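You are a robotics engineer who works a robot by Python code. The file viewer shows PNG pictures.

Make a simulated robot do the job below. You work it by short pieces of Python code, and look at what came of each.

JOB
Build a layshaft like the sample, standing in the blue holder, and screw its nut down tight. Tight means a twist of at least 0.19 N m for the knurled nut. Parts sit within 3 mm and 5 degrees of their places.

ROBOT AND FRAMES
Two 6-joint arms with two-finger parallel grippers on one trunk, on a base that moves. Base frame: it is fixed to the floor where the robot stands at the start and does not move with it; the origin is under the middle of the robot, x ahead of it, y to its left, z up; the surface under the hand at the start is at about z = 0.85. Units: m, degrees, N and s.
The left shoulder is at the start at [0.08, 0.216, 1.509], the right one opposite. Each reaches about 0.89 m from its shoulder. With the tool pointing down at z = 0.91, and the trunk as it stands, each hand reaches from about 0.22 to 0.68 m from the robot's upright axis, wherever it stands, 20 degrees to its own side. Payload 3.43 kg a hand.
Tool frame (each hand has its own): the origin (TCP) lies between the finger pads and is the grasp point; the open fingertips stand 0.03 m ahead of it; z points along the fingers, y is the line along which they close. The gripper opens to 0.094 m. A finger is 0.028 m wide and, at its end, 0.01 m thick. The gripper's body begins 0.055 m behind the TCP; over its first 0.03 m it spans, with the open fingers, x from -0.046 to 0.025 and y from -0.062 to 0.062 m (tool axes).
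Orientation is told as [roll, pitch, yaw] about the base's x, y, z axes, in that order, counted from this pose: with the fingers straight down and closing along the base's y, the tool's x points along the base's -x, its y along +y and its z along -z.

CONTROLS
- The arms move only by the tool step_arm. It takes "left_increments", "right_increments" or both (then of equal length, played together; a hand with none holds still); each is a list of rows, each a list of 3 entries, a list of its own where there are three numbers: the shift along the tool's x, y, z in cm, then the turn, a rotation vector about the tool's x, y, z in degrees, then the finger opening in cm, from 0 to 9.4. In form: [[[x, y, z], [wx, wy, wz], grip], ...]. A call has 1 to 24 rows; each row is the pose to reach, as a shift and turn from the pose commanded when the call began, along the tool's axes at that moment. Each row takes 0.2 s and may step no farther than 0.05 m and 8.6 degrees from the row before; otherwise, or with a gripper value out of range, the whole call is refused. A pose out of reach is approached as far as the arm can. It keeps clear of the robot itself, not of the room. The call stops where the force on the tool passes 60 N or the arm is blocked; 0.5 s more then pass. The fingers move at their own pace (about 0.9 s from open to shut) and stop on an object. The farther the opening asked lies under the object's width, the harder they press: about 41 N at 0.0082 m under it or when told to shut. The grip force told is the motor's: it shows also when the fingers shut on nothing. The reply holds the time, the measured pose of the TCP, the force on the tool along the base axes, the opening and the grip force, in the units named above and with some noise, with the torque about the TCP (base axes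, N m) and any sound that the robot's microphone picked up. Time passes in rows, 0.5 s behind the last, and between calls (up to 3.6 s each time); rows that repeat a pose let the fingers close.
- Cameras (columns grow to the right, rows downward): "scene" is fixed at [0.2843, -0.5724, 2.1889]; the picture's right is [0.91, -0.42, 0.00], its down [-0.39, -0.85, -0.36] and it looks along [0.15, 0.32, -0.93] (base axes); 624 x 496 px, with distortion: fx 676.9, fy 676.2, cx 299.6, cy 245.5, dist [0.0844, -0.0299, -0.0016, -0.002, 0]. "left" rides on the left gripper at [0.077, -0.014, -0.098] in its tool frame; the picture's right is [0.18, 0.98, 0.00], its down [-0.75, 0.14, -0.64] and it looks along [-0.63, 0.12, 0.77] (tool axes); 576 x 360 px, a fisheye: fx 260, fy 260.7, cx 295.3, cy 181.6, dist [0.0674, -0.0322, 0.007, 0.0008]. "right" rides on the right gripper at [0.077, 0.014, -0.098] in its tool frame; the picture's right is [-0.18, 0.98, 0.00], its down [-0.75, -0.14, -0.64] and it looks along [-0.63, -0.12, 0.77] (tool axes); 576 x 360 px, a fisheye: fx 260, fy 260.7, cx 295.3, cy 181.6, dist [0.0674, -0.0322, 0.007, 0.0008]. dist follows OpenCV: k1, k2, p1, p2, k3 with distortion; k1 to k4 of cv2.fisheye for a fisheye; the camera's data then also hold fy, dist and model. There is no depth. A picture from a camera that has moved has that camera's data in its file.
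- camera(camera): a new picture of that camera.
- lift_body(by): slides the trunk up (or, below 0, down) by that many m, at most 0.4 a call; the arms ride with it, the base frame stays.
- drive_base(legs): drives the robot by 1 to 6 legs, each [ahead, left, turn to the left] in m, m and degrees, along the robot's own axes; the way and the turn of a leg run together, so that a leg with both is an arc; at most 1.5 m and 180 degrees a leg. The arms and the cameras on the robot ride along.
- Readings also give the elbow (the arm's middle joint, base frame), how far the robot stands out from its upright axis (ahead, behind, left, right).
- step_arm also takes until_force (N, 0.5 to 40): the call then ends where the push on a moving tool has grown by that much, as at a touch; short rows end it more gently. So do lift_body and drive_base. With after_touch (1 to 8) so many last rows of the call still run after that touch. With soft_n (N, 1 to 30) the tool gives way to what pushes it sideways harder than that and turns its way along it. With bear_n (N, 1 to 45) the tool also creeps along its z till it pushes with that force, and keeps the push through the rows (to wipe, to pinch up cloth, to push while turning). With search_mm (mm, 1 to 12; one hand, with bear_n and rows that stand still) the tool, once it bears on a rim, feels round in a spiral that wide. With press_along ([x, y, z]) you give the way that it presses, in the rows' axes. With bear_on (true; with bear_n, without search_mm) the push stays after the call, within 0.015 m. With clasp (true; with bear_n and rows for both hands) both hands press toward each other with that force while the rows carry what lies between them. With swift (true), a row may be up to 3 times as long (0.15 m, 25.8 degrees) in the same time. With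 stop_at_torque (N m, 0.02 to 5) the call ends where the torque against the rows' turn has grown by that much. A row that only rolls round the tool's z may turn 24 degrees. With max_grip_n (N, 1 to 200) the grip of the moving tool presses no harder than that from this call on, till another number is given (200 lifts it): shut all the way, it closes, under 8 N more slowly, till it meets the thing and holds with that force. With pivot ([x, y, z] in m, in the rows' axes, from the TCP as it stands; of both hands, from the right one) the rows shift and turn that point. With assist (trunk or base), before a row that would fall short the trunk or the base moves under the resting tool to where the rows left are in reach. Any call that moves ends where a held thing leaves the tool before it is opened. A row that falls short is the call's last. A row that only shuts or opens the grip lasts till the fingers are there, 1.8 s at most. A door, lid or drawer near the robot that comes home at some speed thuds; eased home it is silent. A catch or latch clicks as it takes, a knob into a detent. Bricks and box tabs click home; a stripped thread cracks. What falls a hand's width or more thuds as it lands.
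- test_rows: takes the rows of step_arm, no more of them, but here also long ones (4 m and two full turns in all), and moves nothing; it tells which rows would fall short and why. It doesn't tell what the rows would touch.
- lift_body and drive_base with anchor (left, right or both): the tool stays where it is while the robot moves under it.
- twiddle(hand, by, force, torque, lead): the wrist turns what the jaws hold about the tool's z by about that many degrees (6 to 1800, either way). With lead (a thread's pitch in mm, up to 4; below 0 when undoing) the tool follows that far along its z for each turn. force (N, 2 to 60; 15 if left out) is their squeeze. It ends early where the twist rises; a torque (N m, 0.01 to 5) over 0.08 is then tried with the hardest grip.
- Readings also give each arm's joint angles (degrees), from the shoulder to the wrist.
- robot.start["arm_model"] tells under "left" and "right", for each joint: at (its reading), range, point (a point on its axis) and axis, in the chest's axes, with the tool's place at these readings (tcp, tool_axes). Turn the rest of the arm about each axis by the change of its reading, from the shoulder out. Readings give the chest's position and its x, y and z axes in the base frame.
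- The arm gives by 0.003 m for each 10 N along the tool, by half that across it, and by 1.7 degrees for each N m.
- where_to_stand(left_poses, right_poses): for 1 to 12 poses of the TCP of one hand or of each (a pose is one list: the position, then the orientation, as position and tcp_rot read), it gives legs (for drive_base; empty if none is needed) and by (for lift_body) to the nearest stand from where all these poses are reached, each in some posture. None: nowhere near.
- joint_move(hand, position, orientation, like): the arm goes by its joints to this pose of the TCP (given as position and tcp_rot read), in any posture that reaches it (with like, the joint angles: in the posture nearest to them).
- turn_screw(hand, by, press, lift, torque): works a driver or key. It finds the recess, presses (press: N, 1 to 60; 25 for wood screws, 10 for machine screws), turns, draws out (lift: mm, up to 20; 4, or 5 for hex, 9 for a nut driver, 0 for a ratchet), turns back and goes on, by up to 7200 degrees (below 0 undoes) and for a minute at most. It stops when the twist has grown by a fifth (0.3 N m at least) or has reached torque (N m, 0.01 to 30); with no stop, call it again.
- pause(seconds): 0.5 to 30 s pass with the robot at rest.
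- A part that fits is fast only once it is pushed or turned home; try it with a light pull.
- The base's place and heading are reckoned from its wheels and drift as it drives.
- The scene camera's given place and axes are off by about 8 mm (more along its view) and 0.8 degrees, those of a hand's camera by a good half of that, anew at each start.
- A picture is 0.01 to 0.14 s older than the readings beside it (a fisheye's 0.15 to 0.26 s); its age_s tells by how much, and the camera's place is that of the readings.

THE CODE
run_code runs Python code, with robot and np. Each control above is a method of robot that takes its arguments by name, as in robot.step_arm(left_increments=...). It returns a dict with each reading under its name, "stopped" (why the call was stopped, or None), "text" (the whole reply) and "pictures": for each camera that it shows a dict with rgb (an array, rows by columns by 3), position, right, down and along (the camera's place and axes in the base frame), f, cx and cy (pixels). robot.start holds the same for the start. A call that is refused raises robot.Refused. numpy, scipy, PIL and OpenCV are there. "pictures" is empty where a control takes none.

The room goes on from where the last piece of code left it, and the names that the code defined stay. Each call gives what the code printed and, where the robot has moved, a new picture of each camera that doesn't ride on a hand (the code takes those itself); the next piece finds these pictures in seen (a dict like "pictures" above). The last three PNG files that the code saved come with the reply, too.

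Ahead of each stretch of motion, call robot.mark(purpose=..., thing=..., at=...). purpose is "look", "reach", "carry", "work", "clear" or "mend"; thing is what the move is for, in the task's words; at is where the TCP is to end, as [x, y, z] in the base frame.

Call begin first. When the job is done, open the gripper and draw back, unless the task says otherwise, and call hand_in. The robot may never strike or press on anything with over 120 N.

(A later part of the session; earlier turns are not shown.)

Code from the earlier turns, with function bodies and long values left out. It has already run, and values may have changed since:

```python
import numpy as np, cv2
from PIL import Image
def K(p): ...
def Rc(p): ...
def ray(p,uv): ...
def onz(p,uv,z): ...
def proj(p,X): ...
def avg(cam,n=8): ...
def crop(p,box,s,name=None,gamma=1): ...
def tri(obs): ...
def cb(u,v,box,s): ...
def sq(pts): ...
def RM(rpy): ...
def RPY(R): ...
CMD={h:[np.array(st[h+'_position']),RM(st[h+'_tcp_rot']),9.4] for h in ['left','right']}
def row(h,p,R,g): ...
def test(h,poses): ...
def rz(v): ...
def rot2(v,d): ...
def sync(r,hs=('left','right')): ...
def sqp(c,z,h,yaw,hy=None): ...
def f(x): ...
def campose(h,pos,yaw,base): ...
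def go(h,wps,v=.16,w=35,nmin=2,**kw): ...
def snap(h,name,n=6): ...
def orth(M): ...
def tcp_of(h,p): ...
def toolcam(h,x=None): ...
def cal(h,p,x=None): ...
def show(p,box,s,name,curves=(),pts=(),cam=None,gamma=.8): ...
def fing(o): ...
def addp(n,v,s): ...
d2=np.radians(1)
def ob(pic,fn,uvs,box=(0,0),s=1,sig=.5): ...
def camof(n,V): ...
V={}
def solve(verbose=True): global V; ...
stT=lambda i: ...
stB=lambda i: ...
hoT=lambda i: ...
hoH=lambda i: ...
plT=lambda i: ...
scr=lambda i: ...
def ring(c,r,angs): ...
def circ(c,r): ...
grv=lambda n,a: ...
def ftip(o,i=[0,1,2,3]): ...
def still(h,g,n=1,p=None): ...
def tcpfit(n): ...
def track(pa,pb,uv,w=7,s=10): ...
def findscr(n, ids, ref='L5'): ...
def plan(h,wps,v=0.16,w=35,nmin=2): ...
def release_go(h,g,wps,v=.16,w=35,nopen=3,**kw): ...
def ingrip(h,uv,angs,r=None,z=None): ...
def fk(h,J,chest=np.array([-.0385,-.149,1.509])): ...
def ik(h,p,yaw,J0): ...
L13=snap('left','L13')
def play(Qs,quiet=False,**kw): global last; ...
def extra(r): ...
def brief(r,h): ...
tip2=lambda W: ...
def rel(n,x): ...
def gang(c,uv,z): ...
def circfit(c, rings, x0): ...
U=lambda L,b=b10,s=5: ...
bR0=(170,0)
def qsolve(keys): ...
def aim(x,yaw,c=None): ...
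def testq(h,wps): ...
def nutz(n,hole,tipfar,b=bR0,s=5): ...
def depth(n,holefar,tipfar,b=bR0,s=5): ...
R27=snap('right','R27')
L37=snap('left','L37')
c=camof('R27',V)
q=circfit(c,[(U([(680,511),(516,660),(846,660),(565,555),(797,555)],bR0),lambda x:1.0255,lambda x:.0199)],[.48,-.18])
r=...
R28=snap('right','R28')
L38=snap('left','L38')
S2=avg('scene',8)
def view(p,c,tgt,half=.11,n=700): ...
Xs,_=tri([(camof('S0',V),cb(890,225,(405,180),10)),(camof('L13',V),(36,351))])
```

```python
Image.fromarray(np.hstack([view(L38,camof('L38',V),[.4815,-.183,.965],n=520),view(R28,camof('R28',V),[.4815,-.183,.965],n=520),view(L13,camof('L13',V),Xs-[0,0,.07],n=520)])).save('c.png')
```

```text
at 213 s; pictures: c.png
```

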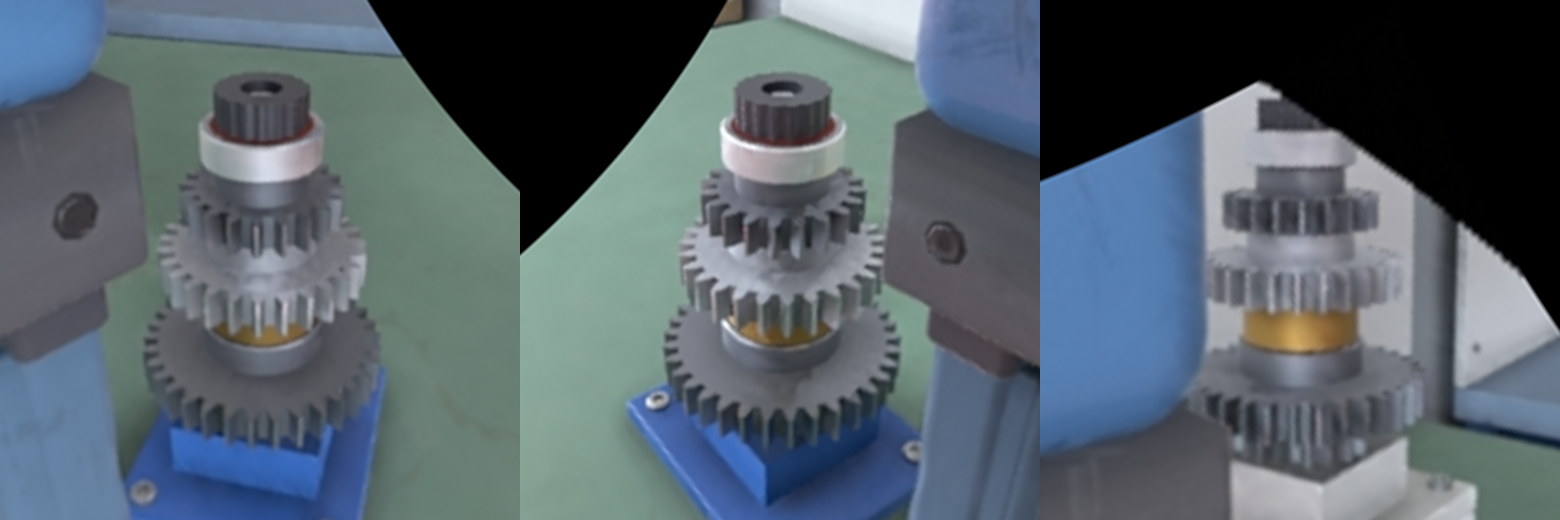

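Request:
hand_in()

```text
Handed in.
```

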